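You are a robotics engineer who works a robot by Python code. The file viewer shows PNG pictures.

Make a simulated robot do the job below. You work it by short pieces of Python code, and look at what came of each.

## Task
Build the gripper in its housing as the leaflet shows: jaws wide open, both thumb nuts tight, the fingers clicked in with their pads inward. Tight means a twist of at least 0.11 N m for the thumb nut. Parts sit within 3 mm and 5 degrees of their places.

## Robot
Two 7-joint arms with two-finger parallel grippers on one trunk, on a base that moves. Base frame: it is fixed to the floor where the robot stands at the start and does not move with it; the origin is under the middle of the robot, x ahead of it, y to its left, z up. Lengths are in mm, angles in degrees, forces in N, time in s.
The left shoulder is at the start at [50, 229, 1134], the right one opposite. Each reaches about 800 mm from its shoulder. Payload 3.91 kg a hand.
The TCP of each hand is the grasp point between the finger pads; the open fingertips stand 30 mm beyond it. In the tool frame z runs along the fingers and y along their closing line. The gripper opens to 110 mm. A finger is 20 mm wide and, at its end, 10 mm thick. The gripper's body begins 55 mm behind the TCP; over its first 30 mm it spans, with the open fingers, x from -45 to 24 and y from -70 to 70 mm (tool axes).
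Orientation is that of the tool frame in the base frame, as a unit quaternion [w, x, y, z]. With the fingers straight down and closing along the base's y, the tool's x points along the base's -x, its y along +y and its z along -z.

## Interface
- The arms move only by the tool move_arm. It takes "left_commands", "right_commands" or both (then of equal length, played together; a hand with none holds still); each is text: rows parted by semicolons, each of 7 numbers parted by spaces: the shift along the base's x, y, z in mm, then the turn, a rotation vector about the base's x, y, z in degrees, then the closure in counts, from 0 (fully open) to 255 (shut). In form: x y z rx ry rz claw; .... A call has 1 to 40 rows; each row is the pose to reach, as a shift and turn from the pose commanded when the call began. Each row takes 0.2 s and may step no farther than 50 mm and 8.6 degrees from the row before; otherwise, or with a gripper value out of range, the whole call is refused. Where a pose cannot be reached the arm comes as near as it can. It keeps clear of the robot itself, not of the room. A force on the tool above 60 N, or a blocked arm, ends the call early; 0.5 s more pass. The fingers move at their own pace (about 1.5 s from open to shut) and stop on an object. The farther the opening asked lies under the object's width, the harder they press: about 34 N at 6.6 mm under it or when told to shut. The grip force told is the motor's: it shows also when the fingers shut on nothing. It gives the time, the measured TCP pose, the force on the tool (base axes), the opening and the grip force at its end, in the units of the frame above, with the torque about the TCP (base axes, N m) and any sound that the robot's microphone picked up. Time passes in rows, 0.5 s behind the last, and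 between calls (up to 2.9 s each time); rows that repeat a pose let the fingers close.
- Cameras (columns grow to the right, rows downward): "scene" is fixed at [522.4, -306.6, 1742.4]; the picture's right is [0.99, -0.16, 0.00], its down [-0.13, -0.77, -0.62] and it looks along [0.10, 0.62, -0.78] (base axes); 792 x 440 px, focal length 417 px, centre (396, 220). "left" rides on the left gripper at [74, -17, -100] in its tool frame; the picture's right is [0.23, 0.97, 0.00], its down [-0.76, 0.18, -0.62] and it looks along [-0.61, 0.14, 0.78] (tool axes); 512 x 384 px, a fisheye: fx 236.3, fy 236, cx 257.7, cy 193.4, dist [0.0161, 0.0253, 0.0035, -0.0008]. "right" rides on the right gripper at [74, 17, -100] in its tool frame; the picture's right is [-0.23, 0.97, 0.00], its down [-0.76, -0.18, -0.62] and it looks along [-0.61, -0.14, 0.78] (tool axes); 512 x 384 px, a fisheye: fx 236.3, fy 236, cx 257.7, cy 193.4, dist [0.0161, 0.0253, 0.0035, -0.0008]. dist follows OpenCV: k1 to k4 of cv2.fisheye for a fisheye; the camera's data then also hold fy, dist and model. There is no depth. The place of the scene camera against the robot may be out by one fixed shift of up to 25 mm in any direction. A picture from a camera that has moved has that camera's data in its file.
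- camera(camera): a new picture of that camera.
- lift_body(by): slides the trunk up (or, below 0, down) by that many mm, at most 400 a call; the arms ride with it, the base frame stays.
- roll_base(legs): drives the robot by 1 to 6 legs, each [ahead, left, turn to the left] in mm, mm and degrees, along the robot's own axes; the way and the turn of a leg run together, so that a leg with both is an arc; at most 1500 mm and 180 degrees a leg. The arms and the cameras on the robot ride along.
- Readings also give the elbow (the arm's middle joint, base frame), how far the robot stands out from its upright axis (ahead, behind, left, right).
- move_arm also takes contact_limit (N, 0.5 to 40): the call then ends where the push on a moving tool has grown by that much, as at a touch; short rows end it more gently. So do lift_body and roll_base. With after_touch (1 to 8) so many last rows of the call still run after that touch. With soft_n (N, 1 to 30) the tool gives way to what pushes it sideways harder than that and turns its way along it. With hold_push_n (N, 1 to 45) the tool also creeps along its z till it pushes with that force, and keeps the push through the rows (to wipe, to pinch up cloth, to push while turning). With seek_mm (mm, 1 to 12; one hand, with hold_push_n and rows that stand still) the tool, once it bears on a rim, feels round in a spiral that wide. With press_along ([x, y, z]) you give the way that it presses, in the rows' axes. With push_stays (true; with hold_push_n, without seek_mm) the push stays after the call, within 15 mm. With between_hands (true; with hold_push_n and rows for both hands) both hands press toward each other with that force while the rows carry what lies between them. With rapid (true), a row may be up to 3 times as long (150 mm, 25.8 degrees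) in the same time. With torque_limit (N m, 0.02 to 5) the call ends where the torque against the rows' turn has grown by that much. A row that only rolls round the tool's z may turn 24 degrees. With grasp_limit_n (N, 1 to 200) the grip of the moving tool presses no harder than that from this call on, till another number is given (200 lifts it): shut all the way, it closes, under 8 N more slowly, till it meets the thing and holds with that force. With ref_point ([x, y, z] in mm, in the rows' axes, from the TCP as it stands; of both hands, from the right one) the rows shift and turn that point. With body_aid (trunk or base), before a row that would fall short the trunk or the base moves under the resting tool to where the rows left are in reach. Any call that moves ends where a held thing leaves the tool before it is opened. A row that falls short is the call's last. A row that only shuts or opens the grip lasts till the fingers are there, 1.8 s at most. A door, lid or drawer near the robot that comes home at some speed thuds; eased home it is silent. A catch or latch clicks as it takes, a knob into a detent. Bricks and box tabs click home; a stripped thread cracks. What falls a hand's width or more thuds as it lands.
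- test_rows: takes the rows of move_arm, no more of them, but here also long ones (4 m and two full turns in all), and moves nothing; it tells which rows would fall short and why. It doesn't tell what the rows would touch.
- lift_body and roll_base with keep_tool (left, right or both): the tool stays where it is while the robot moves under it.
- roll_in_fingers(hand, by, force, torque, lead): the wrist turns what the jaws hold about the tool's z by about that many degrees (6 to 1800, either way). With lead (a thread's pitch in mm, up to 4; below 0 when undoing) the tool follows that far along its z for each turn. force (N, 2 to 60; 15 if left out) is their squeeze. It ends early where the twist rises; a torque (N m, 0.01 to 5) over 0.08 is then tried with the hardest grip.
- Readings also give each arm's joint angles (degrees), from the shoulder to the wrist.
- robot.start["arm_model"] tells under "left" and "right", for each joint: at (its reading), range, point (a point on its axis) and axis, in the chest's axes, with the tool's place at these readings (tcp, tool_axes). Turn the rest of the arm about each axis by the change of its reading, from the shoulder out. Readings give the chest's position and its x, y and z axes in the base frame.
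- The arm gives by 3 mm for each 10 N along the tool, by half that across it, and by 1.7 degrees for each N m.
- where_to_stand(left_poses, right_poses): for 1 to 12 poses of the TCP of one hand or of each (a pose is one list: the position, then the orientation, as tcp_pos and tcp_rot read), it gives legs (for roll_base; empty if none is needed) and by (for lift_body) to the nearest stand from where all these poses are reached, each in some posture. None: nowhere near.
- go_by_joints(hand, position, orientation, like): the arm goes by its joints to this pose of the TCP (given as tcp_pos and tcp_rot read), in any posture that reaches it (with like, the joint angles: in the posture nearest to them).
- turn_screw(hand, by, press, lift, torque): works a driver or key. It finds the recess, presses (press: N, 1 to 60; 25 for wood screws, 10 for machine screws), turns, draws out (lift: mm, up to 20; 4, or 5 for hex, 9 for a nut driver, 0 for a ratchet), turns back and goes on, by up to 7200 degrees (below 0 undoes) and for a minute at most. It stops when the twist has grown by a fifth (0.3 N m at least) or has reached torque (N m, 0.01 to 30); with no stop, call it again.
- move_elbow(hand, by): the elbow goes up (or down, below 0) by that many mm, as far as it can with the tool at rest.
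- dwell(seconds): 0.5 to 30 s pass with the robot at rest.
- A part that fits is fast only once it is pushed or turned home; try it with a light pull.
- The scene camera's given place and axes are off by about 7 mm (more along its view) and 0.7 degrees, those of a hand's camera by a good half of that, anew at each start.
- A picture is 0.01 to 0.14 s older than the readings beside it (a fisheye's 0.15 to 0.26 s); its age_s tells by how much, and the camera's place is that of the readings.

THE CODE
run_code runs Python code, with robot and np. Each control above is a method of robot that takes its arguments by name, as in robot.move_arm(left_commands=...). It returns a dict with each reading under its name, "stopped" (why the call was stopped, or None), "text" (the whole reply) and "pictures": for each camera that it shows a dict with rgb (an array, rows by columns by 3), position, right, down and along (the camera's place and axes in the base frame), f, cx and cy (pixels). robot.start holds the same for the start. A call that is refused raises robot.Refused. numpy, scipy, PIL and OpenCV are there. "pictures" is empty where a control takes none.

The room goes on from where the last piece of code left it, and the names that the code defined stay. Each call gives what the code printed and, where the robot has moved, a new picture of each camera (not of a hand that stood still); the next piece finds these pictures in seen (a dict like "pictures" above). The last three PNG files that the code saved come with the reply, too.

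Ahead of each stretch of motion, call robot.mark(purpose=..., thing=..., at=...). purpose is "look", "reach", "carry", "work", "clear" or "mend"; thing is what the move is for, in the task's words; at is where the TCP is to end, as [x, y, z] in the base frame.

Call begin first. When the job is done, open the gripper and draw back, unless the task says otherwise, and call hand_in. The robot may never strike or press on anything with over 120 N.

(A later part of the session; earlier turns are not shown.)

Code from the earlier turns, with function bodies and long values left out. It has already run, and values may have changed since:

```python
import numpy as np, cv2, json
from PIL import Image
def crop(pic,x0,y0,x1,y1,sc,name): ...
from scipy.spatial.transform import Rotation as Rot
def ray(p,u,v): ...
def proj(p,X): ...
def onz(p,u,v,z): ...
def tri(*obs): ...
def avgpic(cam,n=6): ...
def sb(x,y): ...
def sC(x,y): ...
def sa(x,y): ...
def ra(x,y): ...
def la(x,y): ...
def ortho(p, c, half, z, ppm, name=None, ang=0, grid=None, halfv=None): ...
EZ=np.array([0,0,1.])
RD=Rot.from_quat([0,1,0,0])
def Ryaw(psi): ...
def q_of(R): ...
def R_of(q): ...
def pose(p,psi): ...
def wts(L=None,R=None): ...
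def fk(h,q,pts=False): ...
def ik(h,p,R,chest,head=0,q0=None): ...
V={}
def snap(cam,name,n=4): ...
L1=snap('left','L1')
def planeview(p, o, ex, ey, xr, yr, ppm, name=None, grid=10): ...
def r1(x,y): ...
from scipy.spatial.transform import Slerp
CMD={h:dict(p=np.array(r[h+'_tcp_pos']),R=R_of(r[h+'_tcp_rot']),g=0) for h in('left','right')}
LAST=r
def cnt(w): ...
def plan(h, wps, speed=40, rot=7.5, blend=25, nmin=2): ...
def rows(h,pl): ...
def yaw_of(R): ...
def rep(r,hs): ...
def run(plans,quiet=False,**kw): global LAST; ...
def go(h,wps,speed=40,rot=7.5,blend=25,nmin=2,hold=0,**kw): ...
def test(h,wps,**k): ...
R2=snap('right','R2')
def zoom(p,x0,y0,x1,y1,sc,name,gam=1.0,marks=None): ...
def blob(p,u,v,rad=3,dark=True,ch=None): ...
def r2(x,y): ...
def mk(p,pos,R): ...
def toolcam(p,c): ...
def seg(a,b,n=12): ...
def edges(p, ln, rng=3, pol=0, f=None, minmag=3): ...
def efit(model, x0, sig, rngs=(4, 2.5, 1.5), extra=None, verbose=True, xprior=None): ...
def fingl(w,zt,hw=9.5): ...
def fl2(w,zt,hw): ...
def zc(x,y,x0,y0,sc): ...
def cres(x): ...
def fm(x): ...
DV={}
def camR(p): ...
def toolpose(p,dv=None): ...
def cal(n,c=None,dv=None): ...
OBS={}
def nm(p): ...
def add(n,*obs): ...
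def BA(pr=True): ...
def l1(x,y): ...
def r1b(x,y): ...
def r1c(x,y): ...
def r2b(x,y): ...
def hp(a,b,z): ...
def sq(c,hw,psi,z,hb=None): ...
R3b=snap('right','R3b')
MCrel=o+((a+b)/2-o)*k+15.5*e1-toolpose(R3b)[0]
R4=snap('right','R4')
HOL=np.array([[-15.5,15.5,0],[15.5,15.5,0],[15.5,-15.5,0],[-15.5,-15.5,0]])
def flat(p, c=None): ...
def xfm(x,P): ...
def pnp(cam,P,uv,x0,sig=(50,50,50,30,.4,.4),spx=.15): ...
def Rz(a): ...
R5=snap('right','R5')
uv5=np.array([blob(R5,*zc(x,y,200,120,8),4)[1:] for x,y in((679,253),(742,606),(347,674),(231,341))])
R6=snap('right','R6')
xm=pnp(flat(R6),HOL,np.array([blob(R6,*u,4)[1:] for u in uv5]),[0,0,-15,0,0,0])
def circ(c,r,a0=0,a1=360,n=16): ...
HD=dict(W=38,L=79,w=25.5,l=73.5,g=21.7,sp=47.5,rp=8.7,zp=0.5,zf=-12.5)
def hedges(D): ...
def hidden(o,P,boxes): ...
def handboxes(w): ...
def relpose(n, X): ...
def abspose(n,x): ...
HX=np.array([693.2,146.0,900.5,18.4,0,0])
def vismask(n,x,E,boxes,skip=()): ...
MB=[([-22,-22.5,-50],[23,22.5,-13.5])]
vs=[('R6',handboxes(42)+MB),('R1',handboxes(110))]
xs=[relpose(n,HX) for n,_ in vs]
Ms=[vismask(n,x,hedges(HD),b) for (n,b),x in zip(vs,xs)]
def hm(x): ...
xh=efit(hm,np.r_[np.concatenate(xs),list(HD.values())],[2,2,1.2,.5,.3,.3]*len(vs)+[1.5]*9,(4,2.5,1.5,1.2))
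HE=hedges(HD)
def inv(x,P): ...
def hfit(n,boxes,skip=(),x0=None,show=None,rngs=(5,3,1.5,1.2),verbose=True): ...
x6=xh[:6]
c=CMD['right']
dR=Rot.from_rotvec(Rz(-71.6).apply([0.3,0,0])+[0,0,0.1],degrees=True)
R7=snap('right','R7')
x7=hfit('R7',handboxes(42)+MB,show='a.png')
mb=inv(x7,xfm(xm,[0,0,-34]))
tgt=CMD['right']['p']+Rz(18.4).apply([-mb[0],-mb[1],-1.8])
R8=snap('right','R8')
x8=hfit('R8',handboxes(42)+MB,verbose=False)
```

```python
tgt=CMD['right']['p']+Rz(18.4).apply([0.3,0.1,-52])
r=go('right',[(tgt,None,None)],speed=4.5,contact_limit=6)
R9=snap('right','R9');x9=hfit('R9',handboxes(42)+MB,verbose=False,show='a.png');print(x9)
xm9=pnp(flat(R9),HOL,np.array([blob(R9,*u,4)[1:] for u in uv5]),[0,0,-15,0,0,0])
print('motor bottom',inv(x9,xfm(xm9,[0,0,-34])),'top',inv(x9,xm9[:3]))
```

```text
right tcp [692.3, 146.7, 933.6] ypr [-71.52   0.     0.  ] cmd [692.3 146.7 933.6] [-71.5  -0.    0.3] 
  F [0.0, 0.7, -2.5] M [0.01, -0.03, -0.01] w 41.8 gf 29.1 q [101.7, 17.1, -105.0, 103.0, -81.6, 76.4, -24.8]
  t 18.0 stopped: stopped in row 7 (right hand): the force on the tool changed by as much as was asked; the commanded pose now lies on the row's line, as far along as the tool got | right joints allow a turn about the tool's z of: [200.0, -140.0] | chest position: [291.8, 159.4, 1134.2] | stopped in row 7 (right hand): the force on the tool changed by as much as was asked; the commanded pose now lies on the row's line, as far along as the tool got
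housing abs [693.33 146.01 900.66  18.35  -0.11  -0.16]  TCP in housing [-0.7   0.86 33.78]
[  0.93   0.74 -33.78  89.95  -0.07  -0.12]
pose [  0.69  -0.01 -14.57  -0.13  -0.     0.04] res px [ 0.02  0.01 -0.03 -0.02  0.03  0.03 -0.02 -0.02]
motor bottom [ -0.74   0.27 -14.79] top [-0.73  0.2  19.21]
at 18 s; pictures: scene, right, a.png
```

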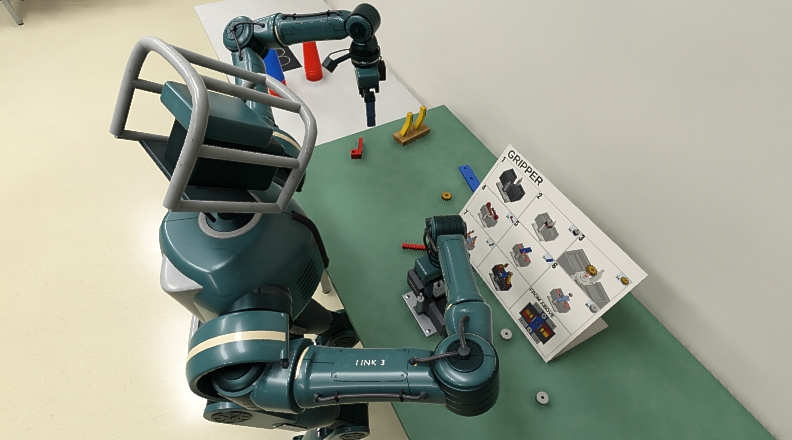

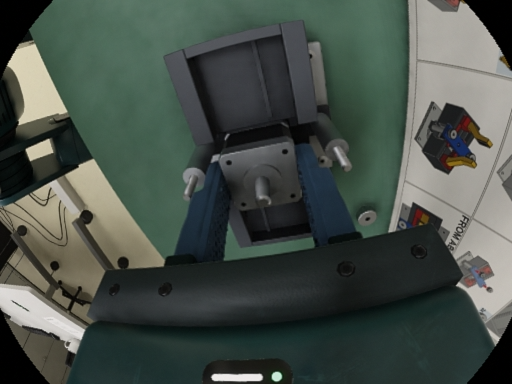

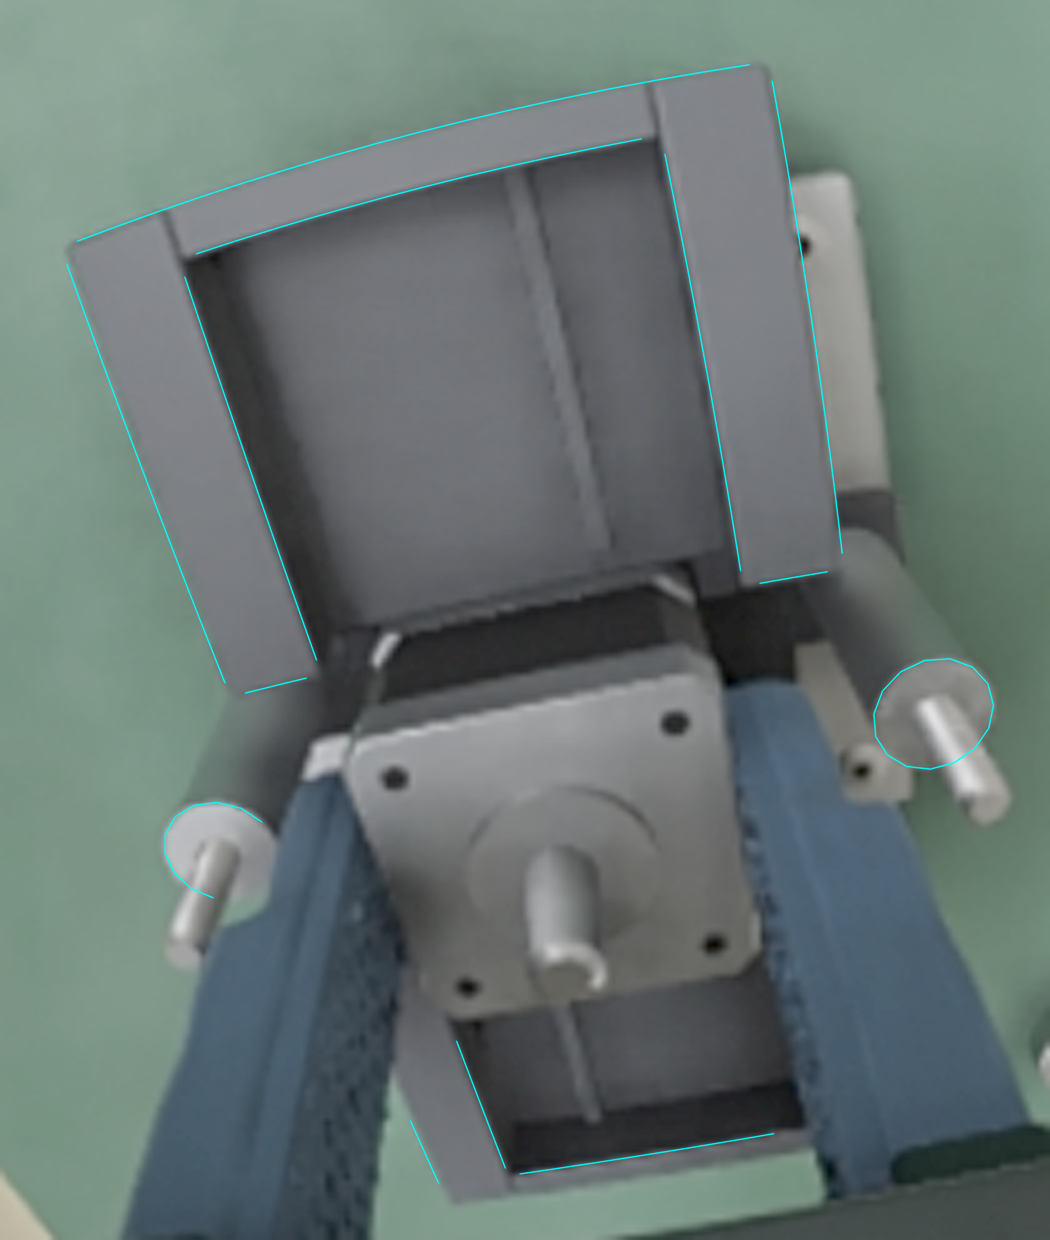

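```python
def ins(h,d,dz,step=4,first=2,R=None,**kw):
    # shift sideways by d (base frame) and go down by dz
    c=CMD[h];R=c['R'] if R is None else R;p0=c['p']+d
    pl=[(p0,R,c['g'])]*first;n=int(np.ceil(abs(dz)/step))
    pl+=[(p0+EZ*dz*(i+1)/n,R,c['g']) for i in range(n)]
    return run({h:pl},**kw)
r=ins('right',Rz(18.4).apply([0.85,-0.25,0]),-36,contact_limit=7)
R10=snap('right','R10');x10=hfit('R10',handboxes(42)+MB,verbose=False,show='a.png');print(x10)
xm9=pnp(flat(R10),HOL,np.array([blob(R10,*u,4)[1:] for u in uv5]),[0,0,-15,0,0,0])
print('motor bottom',inv(x10,xfm(xm9,[0,0,-34])),'top',inv(x10,xm9[:3]))
```

```text
right tcp [691.6, 148.1, 900.6] ypr [-71.52   0.     0.  ] cmd [691.6 148.1 900.6] [-71.5  -0.    0.3] 
  F [0.4, -0.2, -1.9] M [-0.03, 0.01, -0.04] w 41.8 gf 29.1 q [98.5, 16.4, -107.3, 102.4, -85.1, 73.9, -24.2]
  t 20.9 stopped: stopped in row 11 (right hand): the force on the tool changed by as much as was asked; the commanded pose now lies on the row's line, as far along as the tool got | right joints allow a turn about the tool's z of: [200.0, -140.0] | chest position: [291.6, 159.4, 1134.1] | stopped in row 11 (right hand): the force on the tool changed by as much as was asked; the commanded pose now lies on the row's line, as far along as the tool got
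housing abs [692.85 145.47 901.3   18.41  -0.25  -0.23]  TCP in housing [-0.35  0.83  2.09]
[ 0.84  0.35 -2.09 89.94 -0.09 -0.14]
pose [  0.61  -0.01 -14.44  -0.13   0.03  -0.02] res px [ 0.01 -0.01 -0.03  0.01  0.03 -0.   -0.01 -0.  ]
motor bottom [ -0.45   0.36 -46.36] top [ -0.39   0.26 -12.36]
at 21 s; pictures: scene, right, a.png
```

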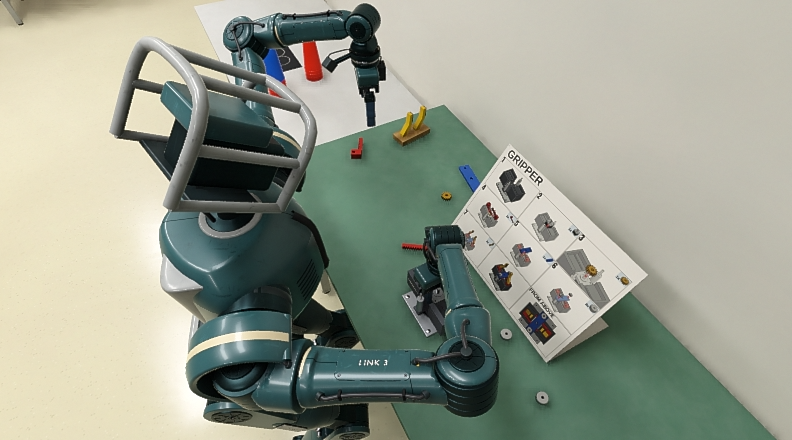

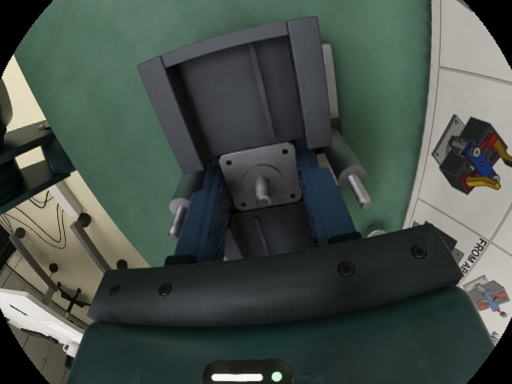

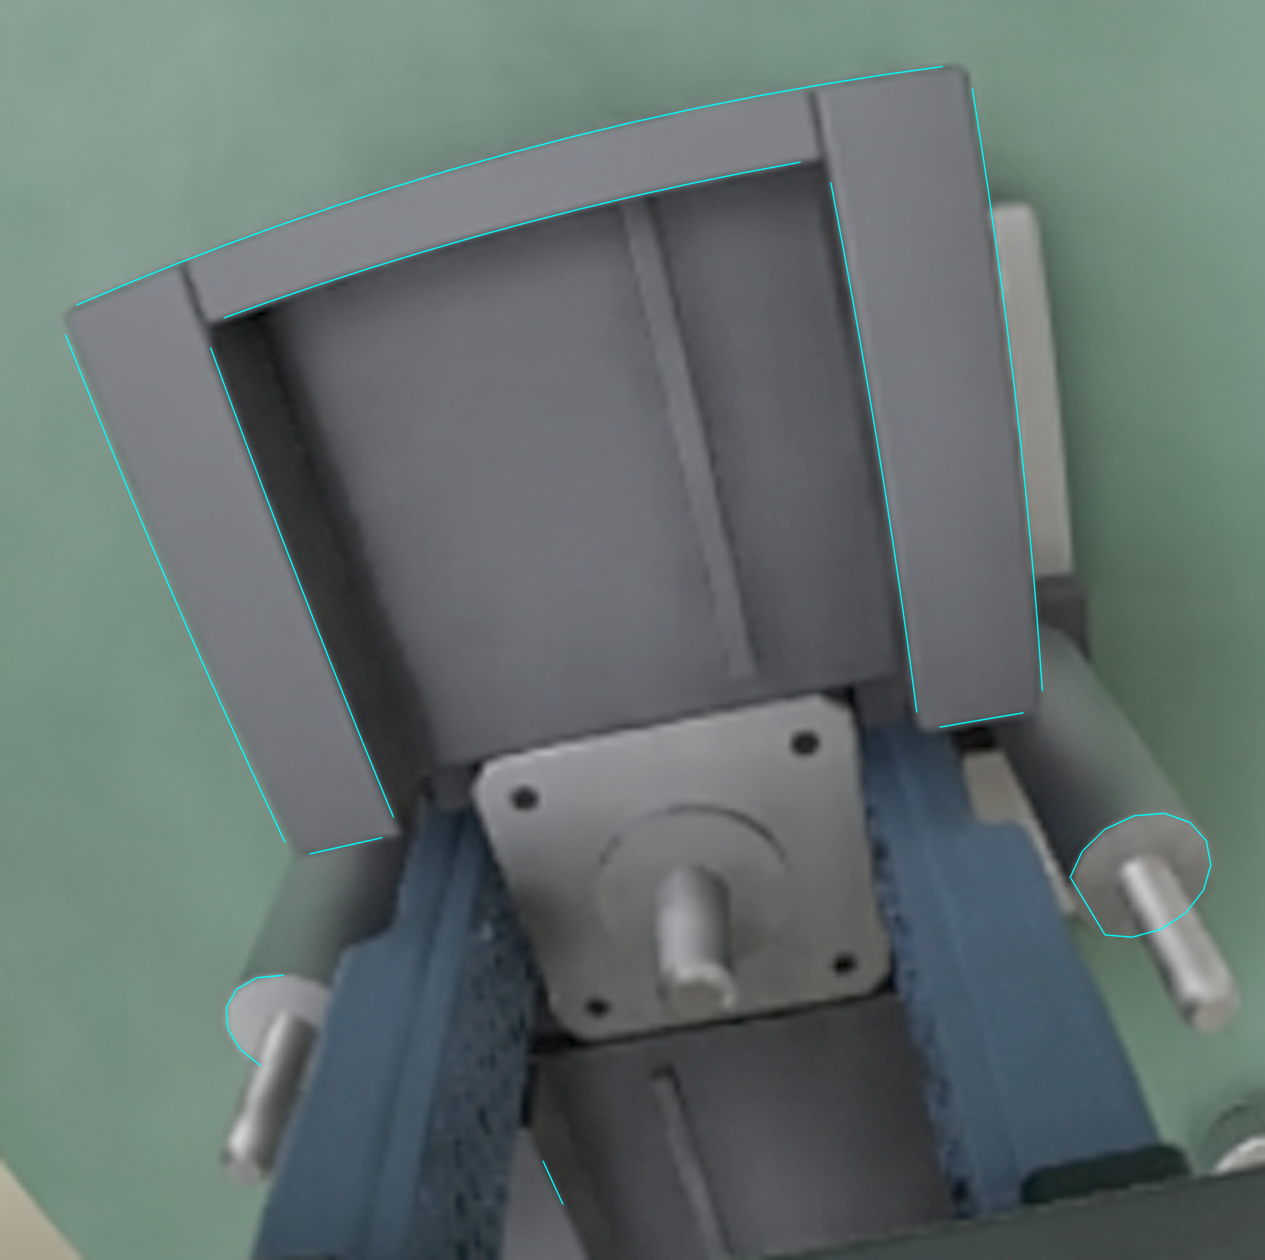

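```python
def partcam(c,x):
    R=Rot.from_euler('ZYX',x[3:6],degrees=True);return mk(c,inv(x,c['position']),R.inv()*camR(c))
def stretch(im,lo=1,hi=99.5):
    a,b=np.percentile(im,lo),np.percentile(im,hi);return np.clip((im.astype(float)-a)/(b-a)*255,0,255).astype(np.uint8)
x2=pnp(flat(R2),HOL,np.array([OBS['mh%d'%i]['R2'] for i in(1,2,3,4)]),[0,0,-80,0,0,0])
uv4=np.array([blob(R4,*zc(x,y,200,90,8),3.5)[1:] for x,y in((617,294),(683,611),(346,677),(251,376))]);x4=pnp(flat(R4),HOL,uv4,[0,0,-47,0,0,0])
R10=snap('right','R10',12)
cams=[partcam(flat(R2),x2),partcam(flat(R4),x4),partcam(flat(R5),xm),partcam(flat(R6),xm),partcam(flat(R10),xm9),partcam(cal('R3b'),np.r_[toolpose(R3b)[0]+MCrel,25,0,0])]
ims=[]
for c in cams:
    im=stretch(planeview(c,[0,0,20],[0,-1,0],[-1,0,0],(-9,9),(-8,16),25,None,None));cv2.circle(im,(225,200),2,(255,0,0),-1);ims.append(im)
Image.fromarray(np.vstack([np.hstack(ims[:3]),np.hstack(ims[3:])])).save('a.png')
hc=partcam(flat(R10),x10)
Image.fromarray(np.hstack([(255*(planeview(hc,[0,0,z],[1,0,0],[0,-1,0],(-40,40),(-85,60),8,None,5)/255.)**.6).astype(np.uint8) for z in(-13,-10)])).save('b.png')
```

```text
pose [ -0.93   0.69 -79.85   0.2   -0.05  -0.16] res px [-0.    0.06  0.01  0.03  0.07 -0.05 -0.08 -0.04]
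pose [ -0.37  -1.46 -46.93   0.25  -0.2   -0.05] res px [ 0.03  0.11  0.02 -0.08  0.02  0.01 -0.08 -0.04]
at 21 s; pictures: a.png, b.png
```

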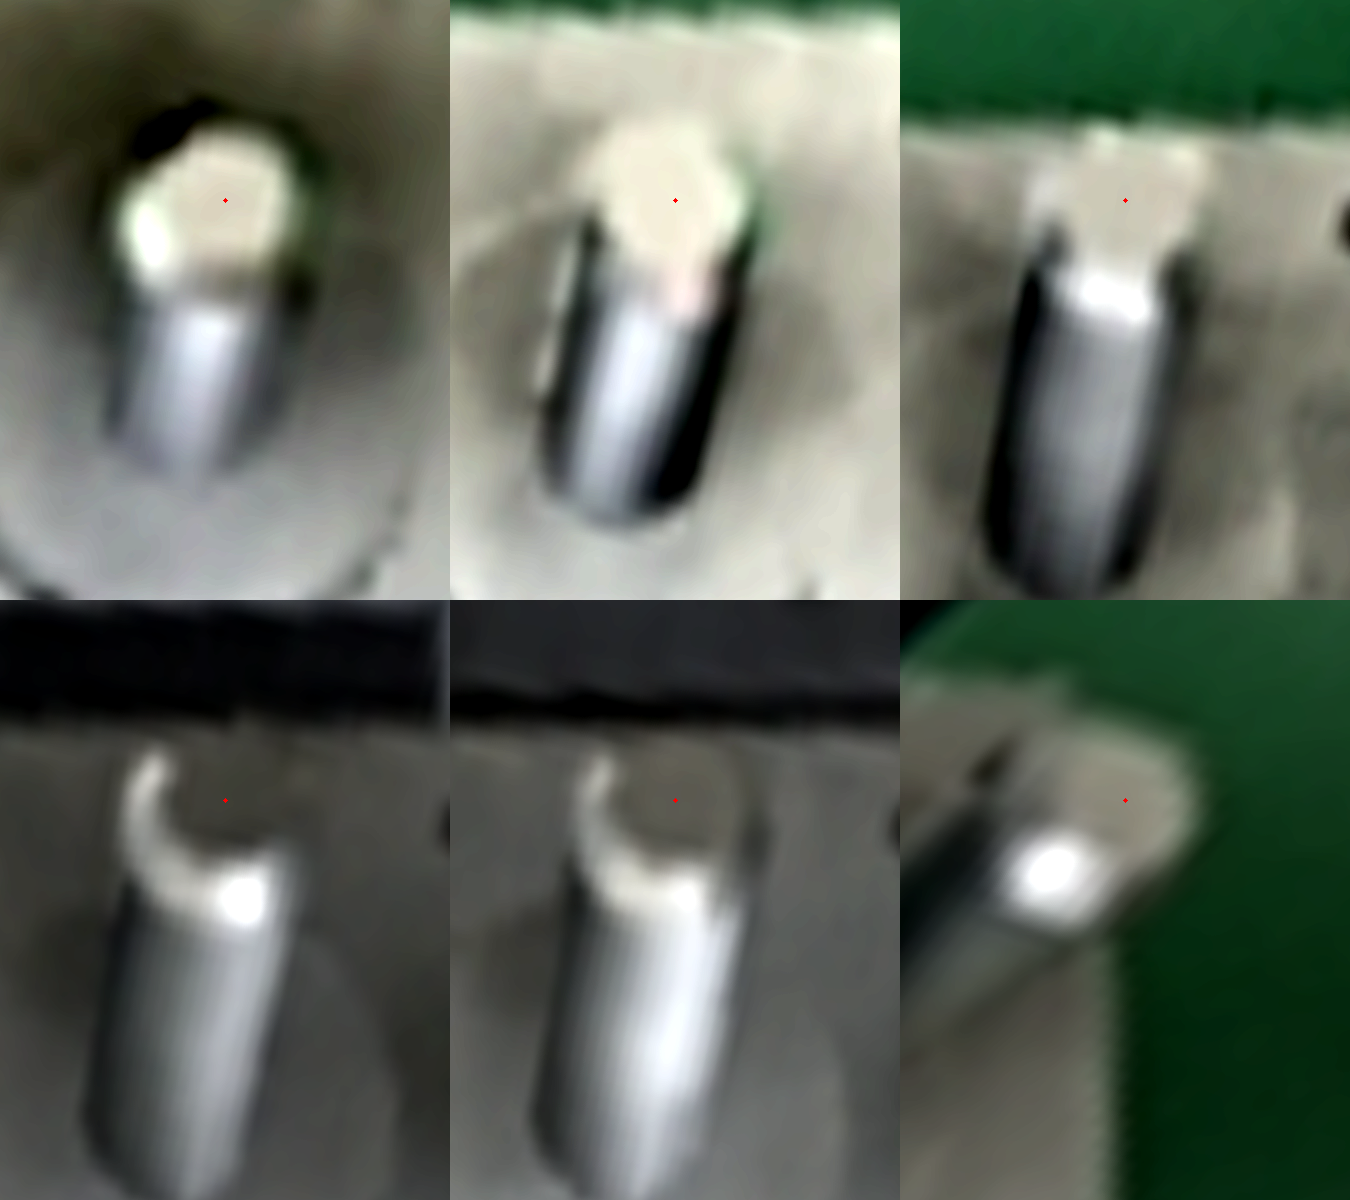

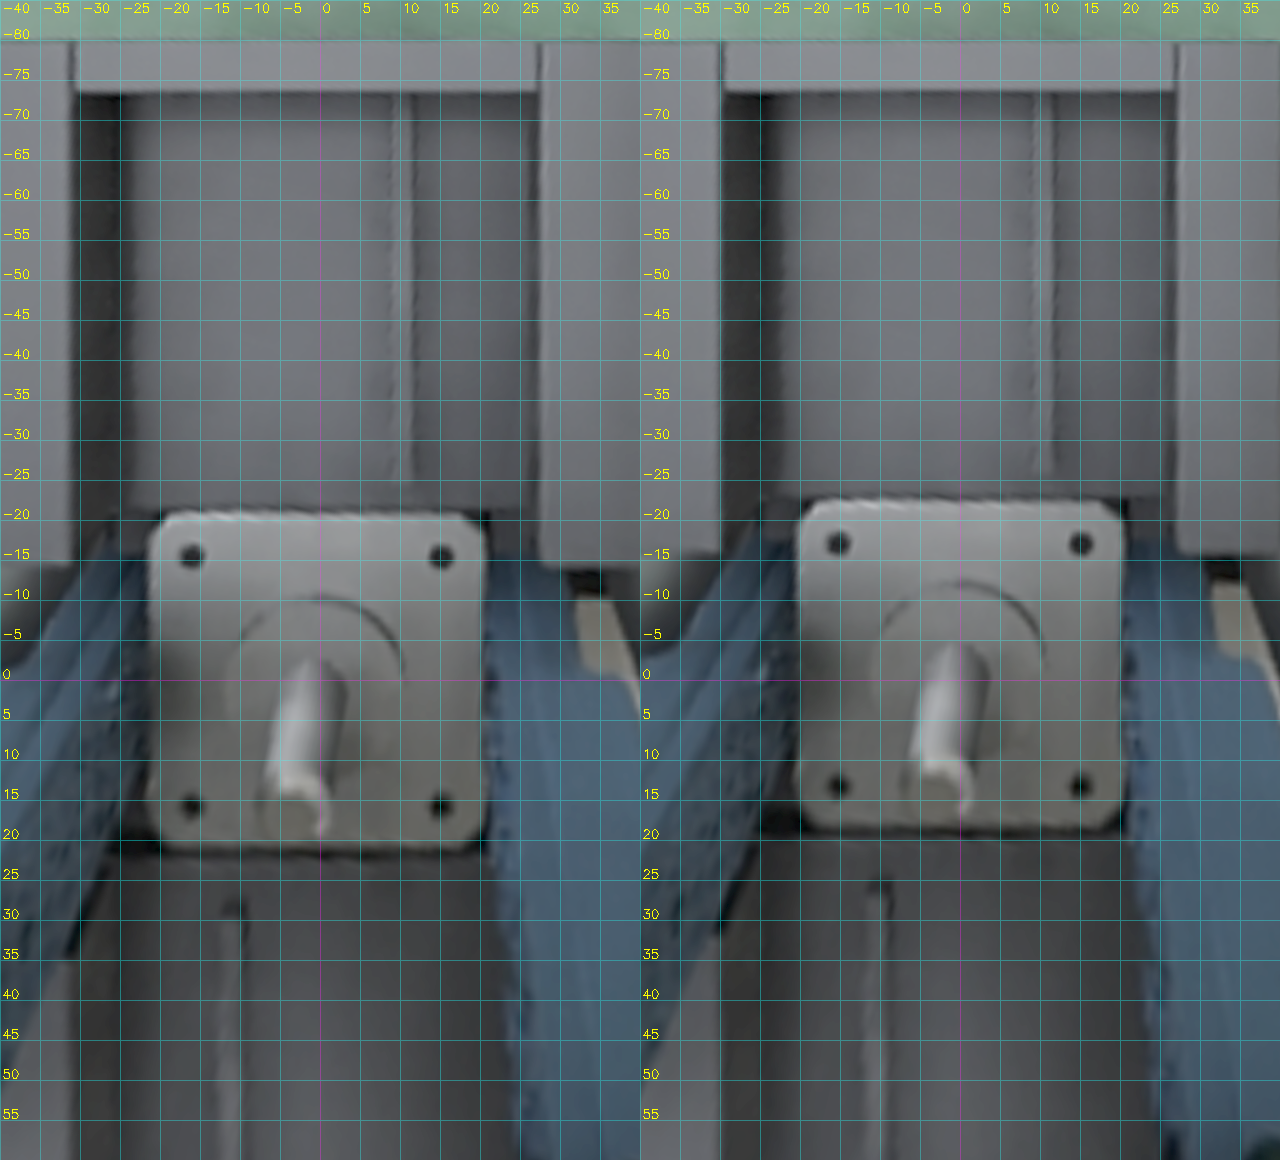

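```python
HX=np.array([693.1,145.7,900.6,18.4,0,0])
def sync(h,x): CMD[h]['p']=xfm(HX,inv(x,[0,0,0]))
def run(plans,quiet=False,**kw):
    global LAST
    a={h+'_commands':rows(h,pl) for h,pl in plans.items()}
    r=robot.move_arm(**a,**kw);LAST=r
    for h,pl in plans.items():
        c=CMD[h];mp=np.array(r[h+'_tcp_pos']);mR=R_of(r[h+'_tcp_rot'])
        if any(k in kw for k in('hold_push_n','soft_n')):
            c.update(p=mp,R=pl[-1][1] if np.degrees((pl[-1][1]*mR.inv()).magnitude())<0.7 else mR,g=round(pl[-1][2]))
        elif r['stopped']:
            K=[(c['p'],c['R'],c['g'])]+list(pl);best=None
            for A,B in zip(K,K[1:]):
                sl=Slerp([0,1],Rot.concatenate([A[1],B[1]]))
                for t in np.linspace(0,1,21):
                    p=A[0]+(B[0]-A[0])*t;d=np.linalg.norm(p-mp)+np.degrees((sl(t)*mR.inv()).magnitude())*0.5
                    if best is None or d<best[0]: best=(d,p,sl(t),B[2])
            c.update(p=best[1],R=best[2],g=round(best[3]))
        else: c.update(p=pl[-1][0],R=pl[-1][1],g=round(pl[-1][2]))
    if not quiet: rep(r,plans.keys())
    return r
def rep(r,hs):
    for h in hs:
        print(h,'tcp',r[h+'_tcp_pos'],'ypr',yaw_of(R_of(r[h+'_tcp_rot'])),'cmd',CMD[h]['p'],yaw_of(CMD[h]['R']),'\n  F',r[h+'_wrist_force'],'M',r[h+'_moment'],'w',r[h+'_gripper_width'],'gf',r[h+'_grasp_force'],'q',r[h+'_joint angles'])
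    known=('t:','left_','right_','trunk travel','robot x','stands out','chest axes')
    print('  t',r['t'],'|',' | '.join(l for l in r['text'].split('\n') if not l.startswith(known) or 'mean' in l))
def then(h,pre,wps,**k):
    # rows 'pre' followed by a smooth path
    keep=dict(CMD[h]);CMD[h].update(p=pre[-1][0],R=pre[-1][1],g=pre[-1][2]);pl=plan(h,wps,**k);CMD[h].update(keep);return list(pre)+pl
sync('right',x10);c=CMD['right'];p0=c['p']-[0,0,0.6]
robot.mark(purpose="clear",thing="motor",at=[693,146,985])
pl=then('right',[(p0,c['R'],c['g']),(p0,c['R'],cnt(47))],[(p0+[0,0,83],None,None)],speed=22)
r=run({'right':pl})
R11=snap('right','R11',10);x11=hfit('R11',handboxes(47),verbose=False,show='a.png');print(x11)
hc=partcam(flat(R11),x11)
uv=np.array([blob(R11,*u,3)[1:] for u in proj(hc,xfm(np.array([0,0,-13,-90,0,0]),HOL))]);xmh=pnp(hc,HOL,uv,[0,0,-13,-90,0,0],sig=(5,5,5,3,.3,.3))
im=stretch(planeview(hc,[xmh[0],xmh[1],7],[1,0,0],[0,-1,0],(-12,12),(-14,10),30,None,None));cv2.circle(im,(360,420),2,(255,0,0),-1);Image.fromarray(im).save('b.png')
test('left',[([805,495,905],0,50)])
```

```text
right tcp [692.6, 145.7, 984.8] ypr [-71.52  -0.07  -0.09] cmd [692.5  146.38 985.09] [-71.5  -0.    0.3] 
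  F [0.2, 0.4, 0.3] M [-0.02, 0.02, -0.01] w 46.6 gf 0.1 q [105.6, 18.1, -100.2, 102.6, -76.6, 81.8, -26.1]
  t 22.9 | right joints allow a turn about the tool's z of: [230.0, -140.0] | chest position: [291.6, 159.4, 1134.2]
housing abs [693.96 145.04 901.3   18.42  -0.13  -0.09]  TCP in housing [-1.22  0.47 84.29]
[  0.58   1.25 -84.29  89.93  -0.02  -0.07]
pose [ -0.4    0.21 -12.67 -90.02   0.01  -0.07] res px [-0.04  0.01  0.03  0.07  0.04 -0.06 -0.03 -0.01]
every row is in reach
at 23 s; pictures: scene, right, a.png, b.png
```

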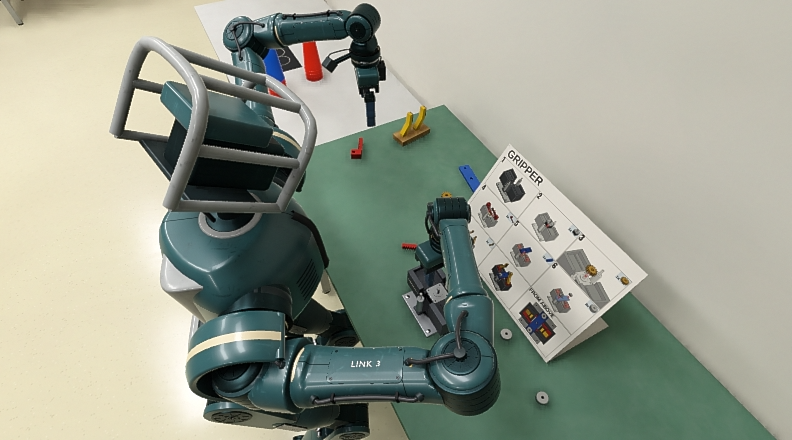

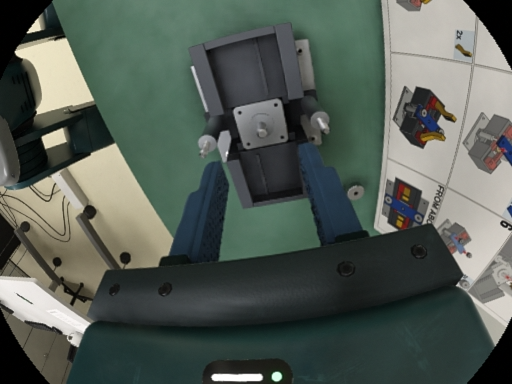

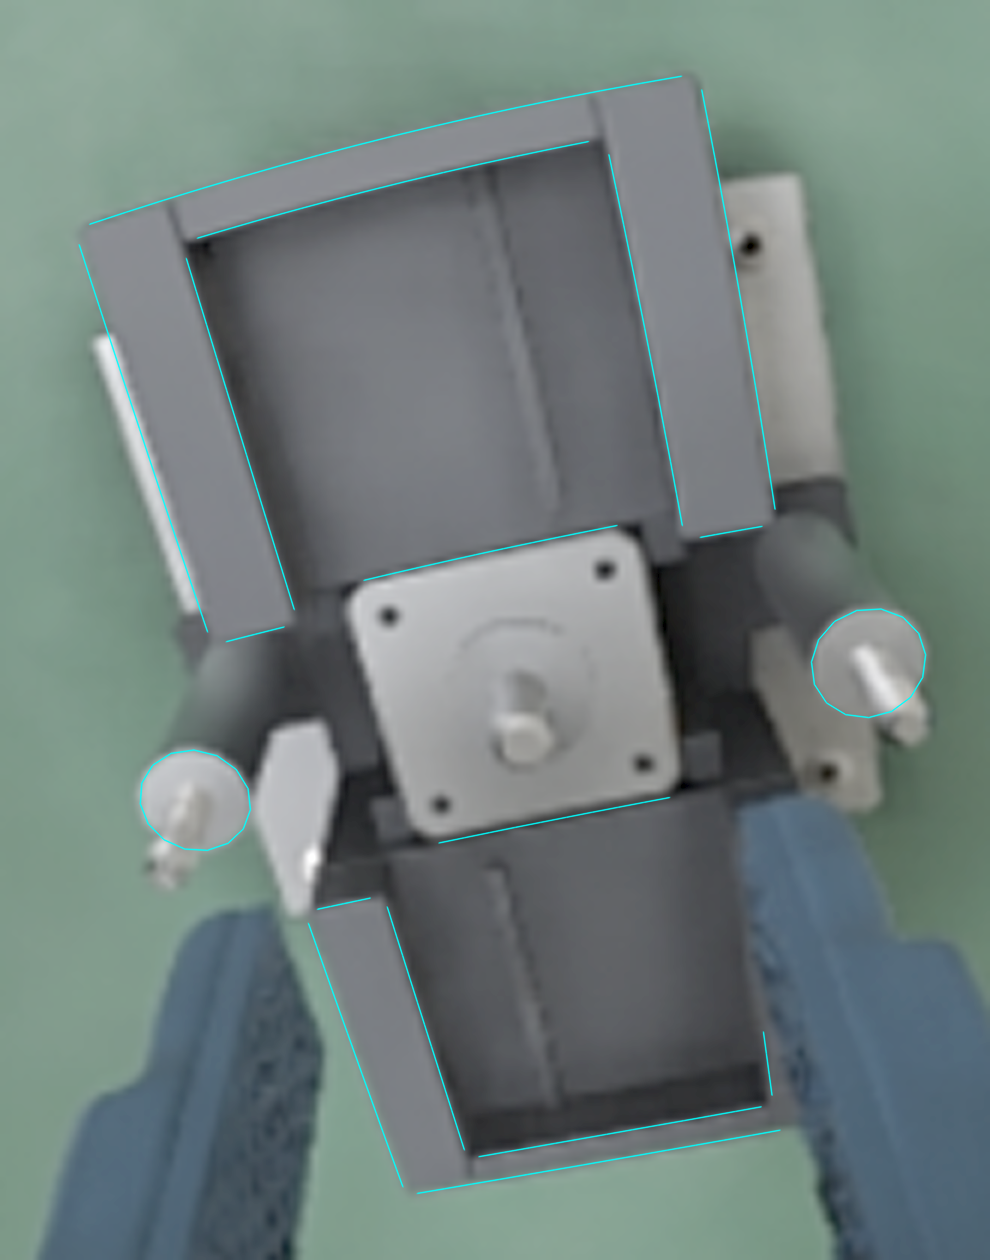

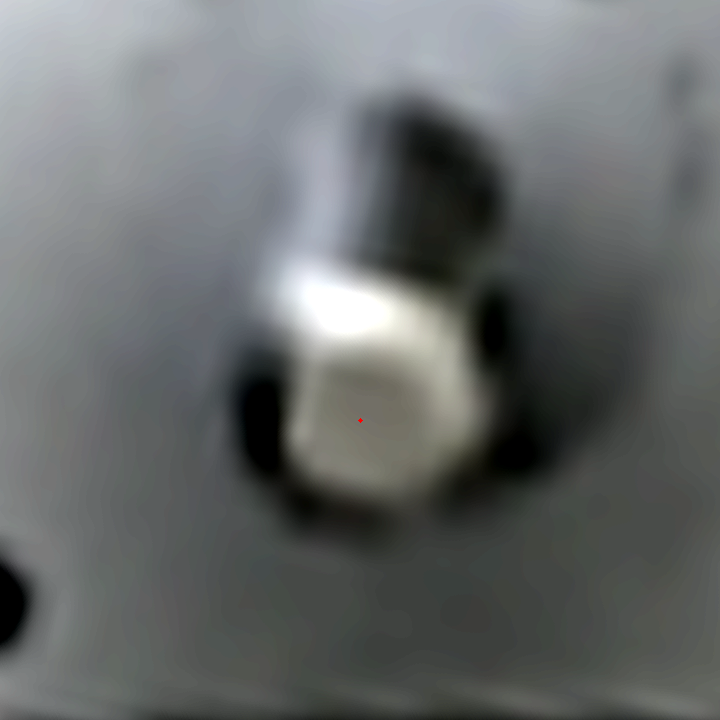

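```python
def go2(WL,WR,speed=40,rot=7.5,blend=25,**kw):
    n=max(len(plan('left',WL,speed,rot,blend)),len(plan('right',WR,speed,rot,blend)))
    return run({'left':plan('left',WL,speed,rot,blend,n),'right':plan('right',WR,speed,rot,blend,n)},**kw)
T,Rt=toolpose(L1,DV['L1']);print(T,yaw_of(Rt),CMD['left']['p'],yaw_of(CMD['left']['R']))
CMD['left']['p']=(CMD['left']['p']+T)/2
park=xfm(HX,[-30,-240,95])
robot.mark(purpose="reach",thing="pinion",at=[805,495,855])
r=go2([([805,495,900],0,50)],[(park,None,None)])
L2=snap('left','L2',12);zoom(L2,215,100,315,180,12,'a.png')
print(toolpose(L2)[0],yaw_of(toolpose(L2)[1]))
```

```text
[ 588.52  556.79 1145.9 ] [0.17 0.   0.04] [ 588.9  556.3 1144.5] [ 0.11 -0.11  0.11]
left tcp [805.5, 494.9, 902.0] ypr [-0.11  0.34 -0.11] cmd [805. 495. 900.] [0. 0. 0.] 
  F [0.2, -0.1, 0.1] M [-0.02, 0.03, -0.03] w 49.5 gf 0.1 q [-60.1, 140.2, 31.3, 84.1, 121.6, -58.1, 22.7]
right tcp [740.4, -91.4, 992.7] ypr [-71.52   0.     0.  ] cmd [740.39 -91.5  995.6 ] [-71.5  -0.    0.3] 
  F [0.0, 0.4, 0.3] M [0.01, -0.02, 0.0] w 46.6 gf 0.1 q [108.1, 54.2, -104.3, 105.5, -79.8, 87.7, -58.5]
  t 25.7 | left joints allow a turn about the tool's z of: [200.0, -150.0] | right joints allow a turn about the tool's z of: [230.0, -110.0] | chest position: [291.5, 159.4, 1134.3]
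[806.09 495.02 901.35] [-0.09  0.25 -0.09]
at 26 s; pictures: scene, right, left, a.png
```

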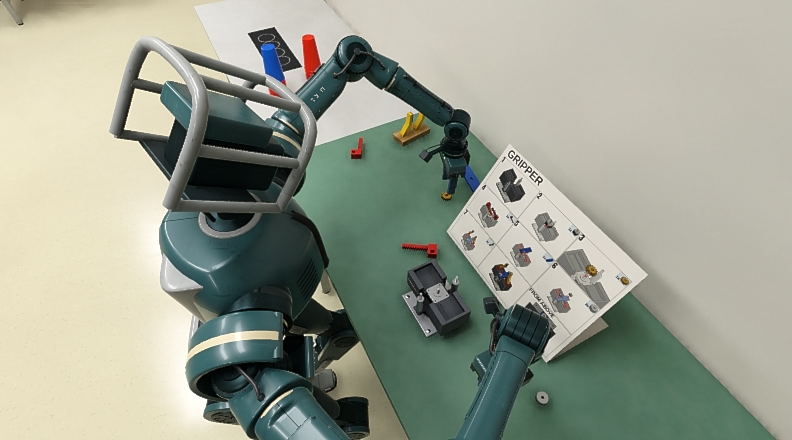

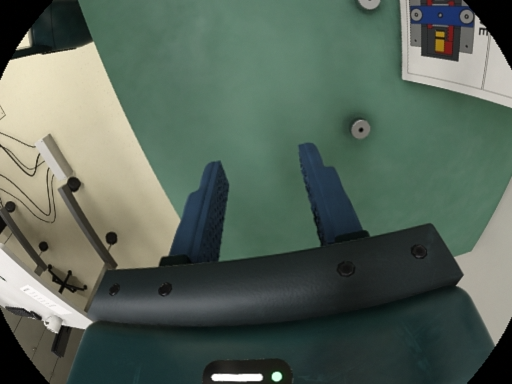

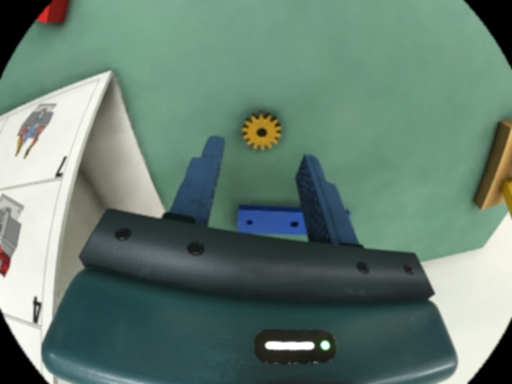

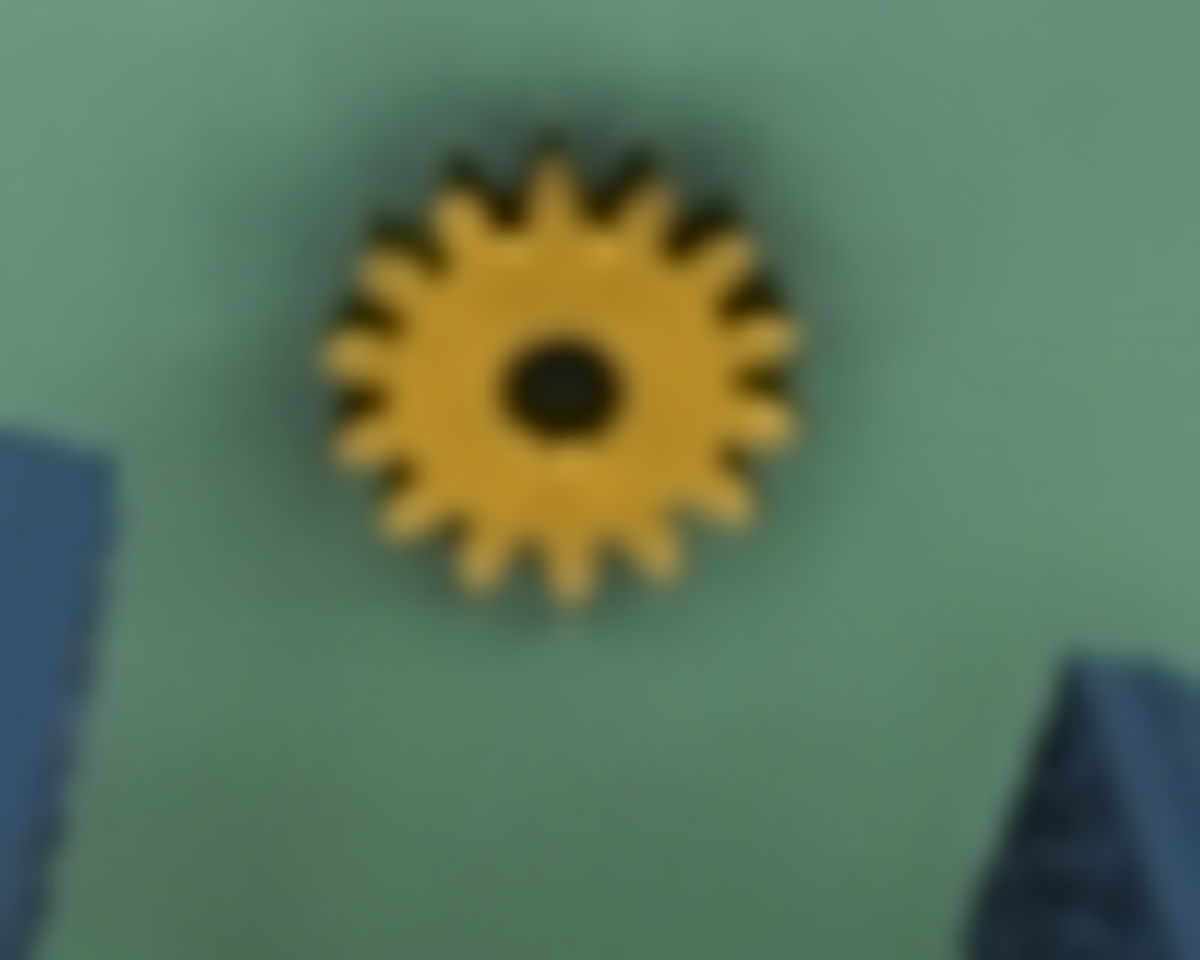

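```python
R12=snap('right','R12',8)
c=flat(L2);zt=831.04-toolpose(L2)[0][2]
pc=onz(c,*blob(L2,261.5,132,7,ch=0)[1:],zt);print(pc)
def samp(c,P):
    uv=proj(c,P).astype(np.float32);return cv2.remap(c['rgb'].astype(np.float32),uv[...,0],uv[...,1],cv2.INTER_CUBIC)
def polar(c,ctr,rs,n=360):
    t=np.radians(np.arange(n)*360/n);return samp(c,np.array(ctr)+np.stack([np.outer(rs,np.cos(t)),np.outer(rs,np.sin(t)),np.zeros((len(rs),n))],-1))
def gearphase(c,ctr):
    P=polar(c,ctr,np.linspace(13,14.5,4));f=(P[...,0]-P[...,2]).mean(0);t=np.radians(np.arange(360));z=(f-f.mean())*np.exp(14j*t)
    print('phase by quadrant',[round(float(np.degrees(np.angle(z[i*90:i*90+77].sum()))/14),1) for i in range(4)])
    return np.degrees(np.angle(z.sum()))/14
print('tooth at',gearphase(c,pc))
def holeprof(c,ctr):
    rs=np.arange(1,7,.02);P=polar(c,ctr,rs,36)[...,0];th=(P[0].mean()+P[-1].mean())/2
    return rs[(P>th).argmax(0)]
print(holeprof(c,pc))
a=planeview(c,pc,[0,-1,0],[-1,0,0],(-20,20),(-20,22),17,None,5)
b=planeview(c,pc,[0,-1,0],[-1,0,0],(-8,8),(-8,8.8),42.5,None,None);b=np.clip(b.astype(float)*4,0,255).astype(np.uint8)
Image.fromarray(np.hstack([a[:710],b[:710]])).save('a.png')
zoom(R12,395,0,490,75,13,'b.png')
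print(LAST['left_elbow'])
test('left',[([805,495,855],0,None),([790,470,1000],0,None),([693,146,1000],-40,None),([693,146,920],-40,None)])
```

```text
[ -0.44   0.39 -70.31]
phase by quadrant [-9.9, -9.1, -10.0, -9.6]
tooth at -9.8349374388781
[3.76 3.66 3.62 3.74 3.92 4.02 3.96 4.   3.98 3.9  3.86 3.8  3.78 3.76 3.68 3.72 3.74 3.72 3.68 3.68 3.64 3.66 3.76 3.72 3.76 3.82 3.86 3.9  3.96
 3.98 3.94 3.92 3.88 3.76 3.72 3.76]
[561.5, 579.1, 1244.2]
left hand would fall short: row 12, 13, 14, 15, 16, 17, 18 (row 12: joint 1, 2 at its end (1 is at the shoulder); short by 33.0 mm and 4.0 degrees; another posture of the arm reaches the last pose; with body_aid the robot looks for a place from which the rows are in reach)
at 26 s; pictures: scene, a.png, b.png
```

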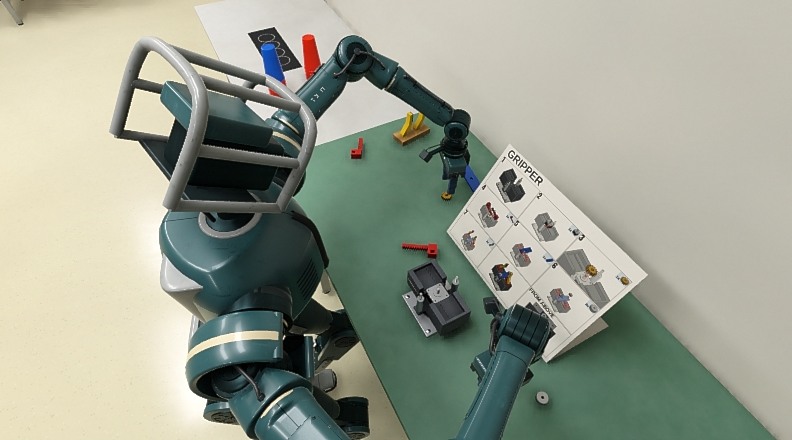

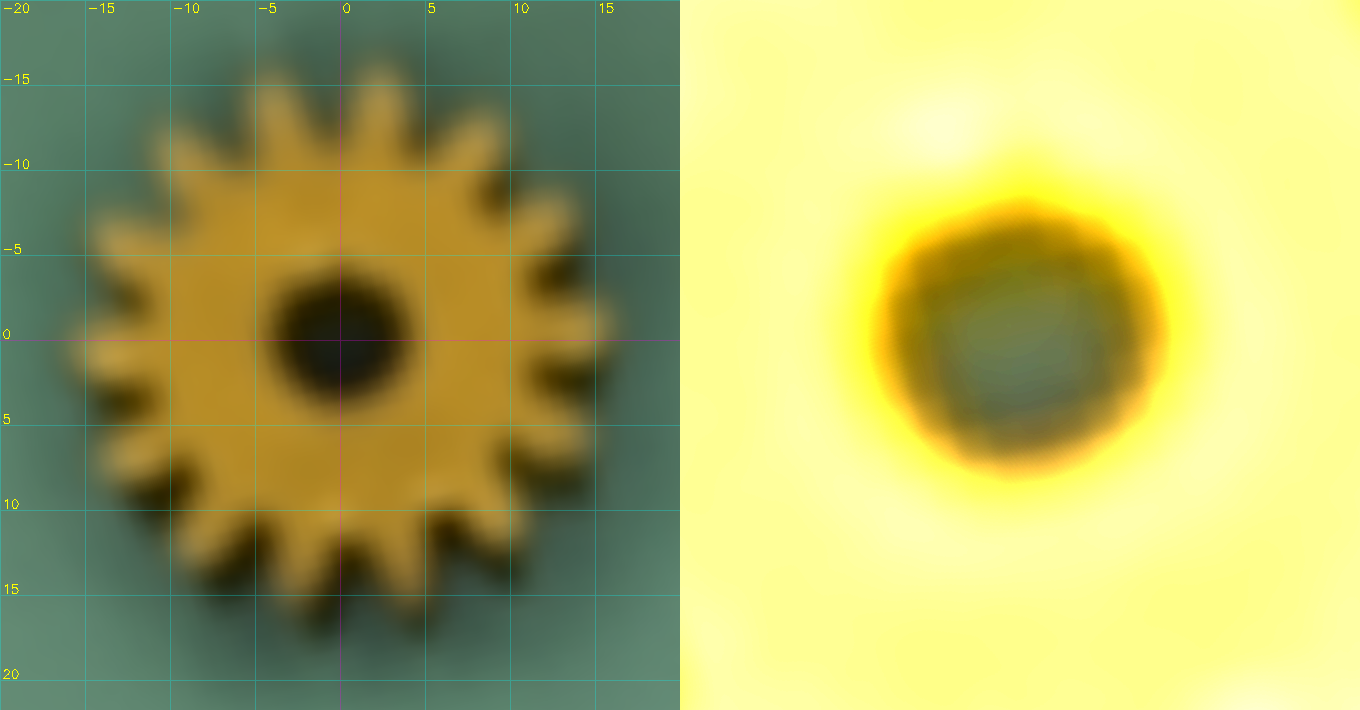

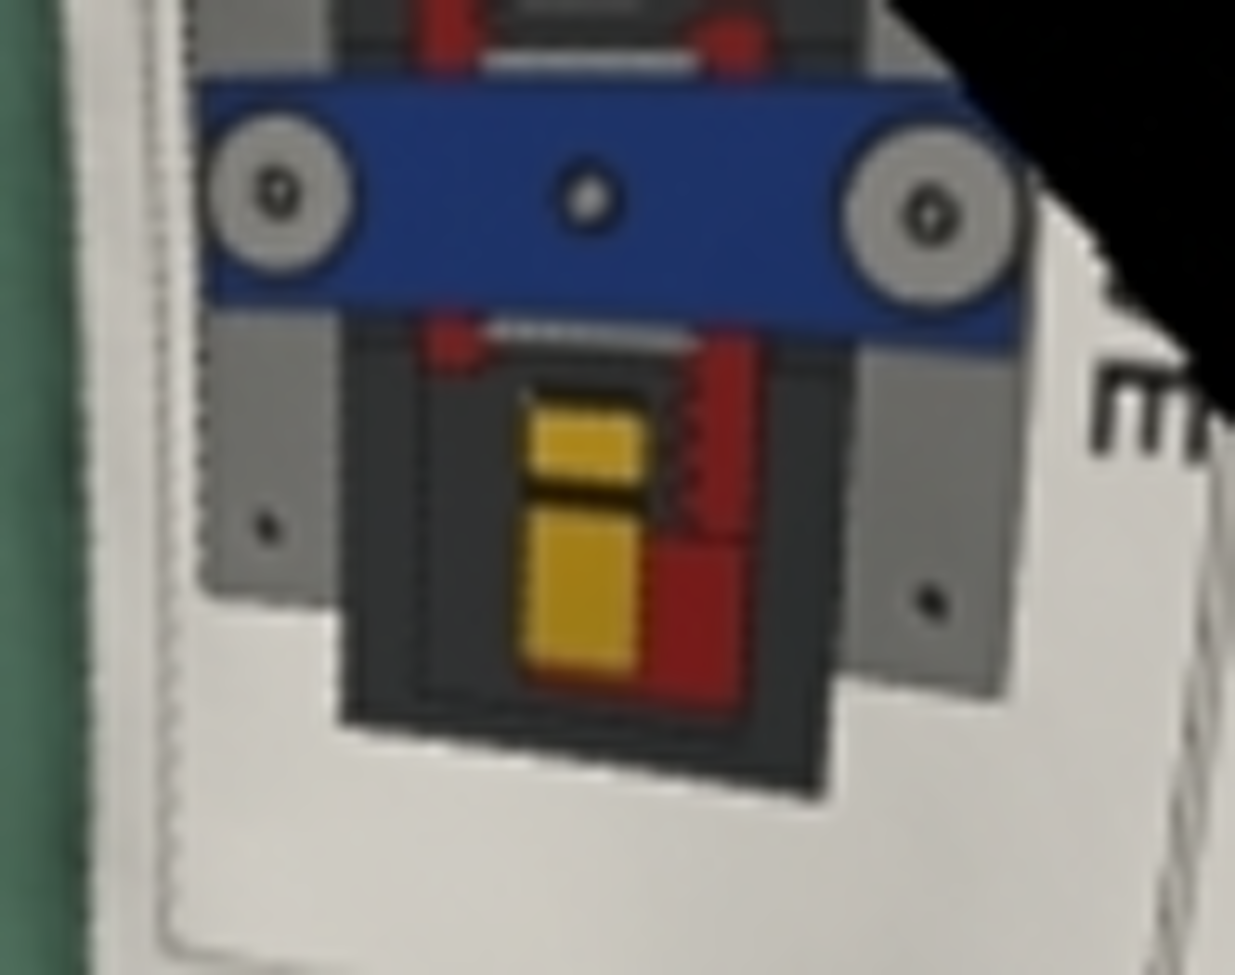

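```python
c=CMD['left'];c['R']=Rot.from_euler('ZYX',[-0.1,0.15,-0.05],degrees=True)*RD
tgt=c['p']+[pc[0]-0.2,pc[1]-0.1,-46]
r=go('left',[(tgt,15.8,44)],speed=18,hold=1)
L3=snap('left','L3',16);c=flat(L3)
u=blob(L3,*proj(c,[0,0,-24.3]),9,ch=0)[1:];pc3=onz(c,*u,-24.3);print(pc3,toolpose(L3)[0])
print('tooth at',gearphase(c,pc3));print(holeprof(c,pc3))
a=planeview(c,pc3,[0,-1,0],[-1,0,0],(-30,30),(-25,30),13,None,5)
b=planeview(c,pc3,[0,-1,0],[-1,0,0],(-8,8),(-8,8.8),42.5,None,None);b=np.clip(b.astype(float)*1.5,0,255).astype(np.uint8)
Image.fromarray(np.hstack([a[:710],b[:710]])).save('a.png')
```

```text
left tcp [805.3, 496.1, 853.5] ypr [15.98  0.02 -0.11] cmd [804.36 495.29 854.  ] [15.8  0.   0. ] 
  F [0.4, 0.4, -0.3] M [0.04, 0.02, -0.02] w 43.5 gf 0.1 q [-65.7, 142.2, 28.9, 82.2, 122.3, -51.4, 37.9]
  t 27.2 | left joints allow a turn about the tool's z of: [210.0, -130.0] | chest position: [291.5, 159.4, 1134.3]
[  0.41  -1.01 -24.3 ] [805.14 497.63 852.82]
phase by quadrant [-0.9, -0.0, -0.3, -0.1]
tooth at -0.19566479355827898
[3.82 3.94 4.04 4.12 4.12 4.1  4.14 4.2  4.16 4.04 3.96 3.86 3.88 3.9  3.86 3.78 3.8  3.78 3.86 3.9  3.94 3.96 3.94 4.   3.94 3.92 4.   3.96 3.96
 3.98 4.02 4.08 4.02 3.9  3.84 3.74]
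at 27 s; pictures: scene, left, a.png
```

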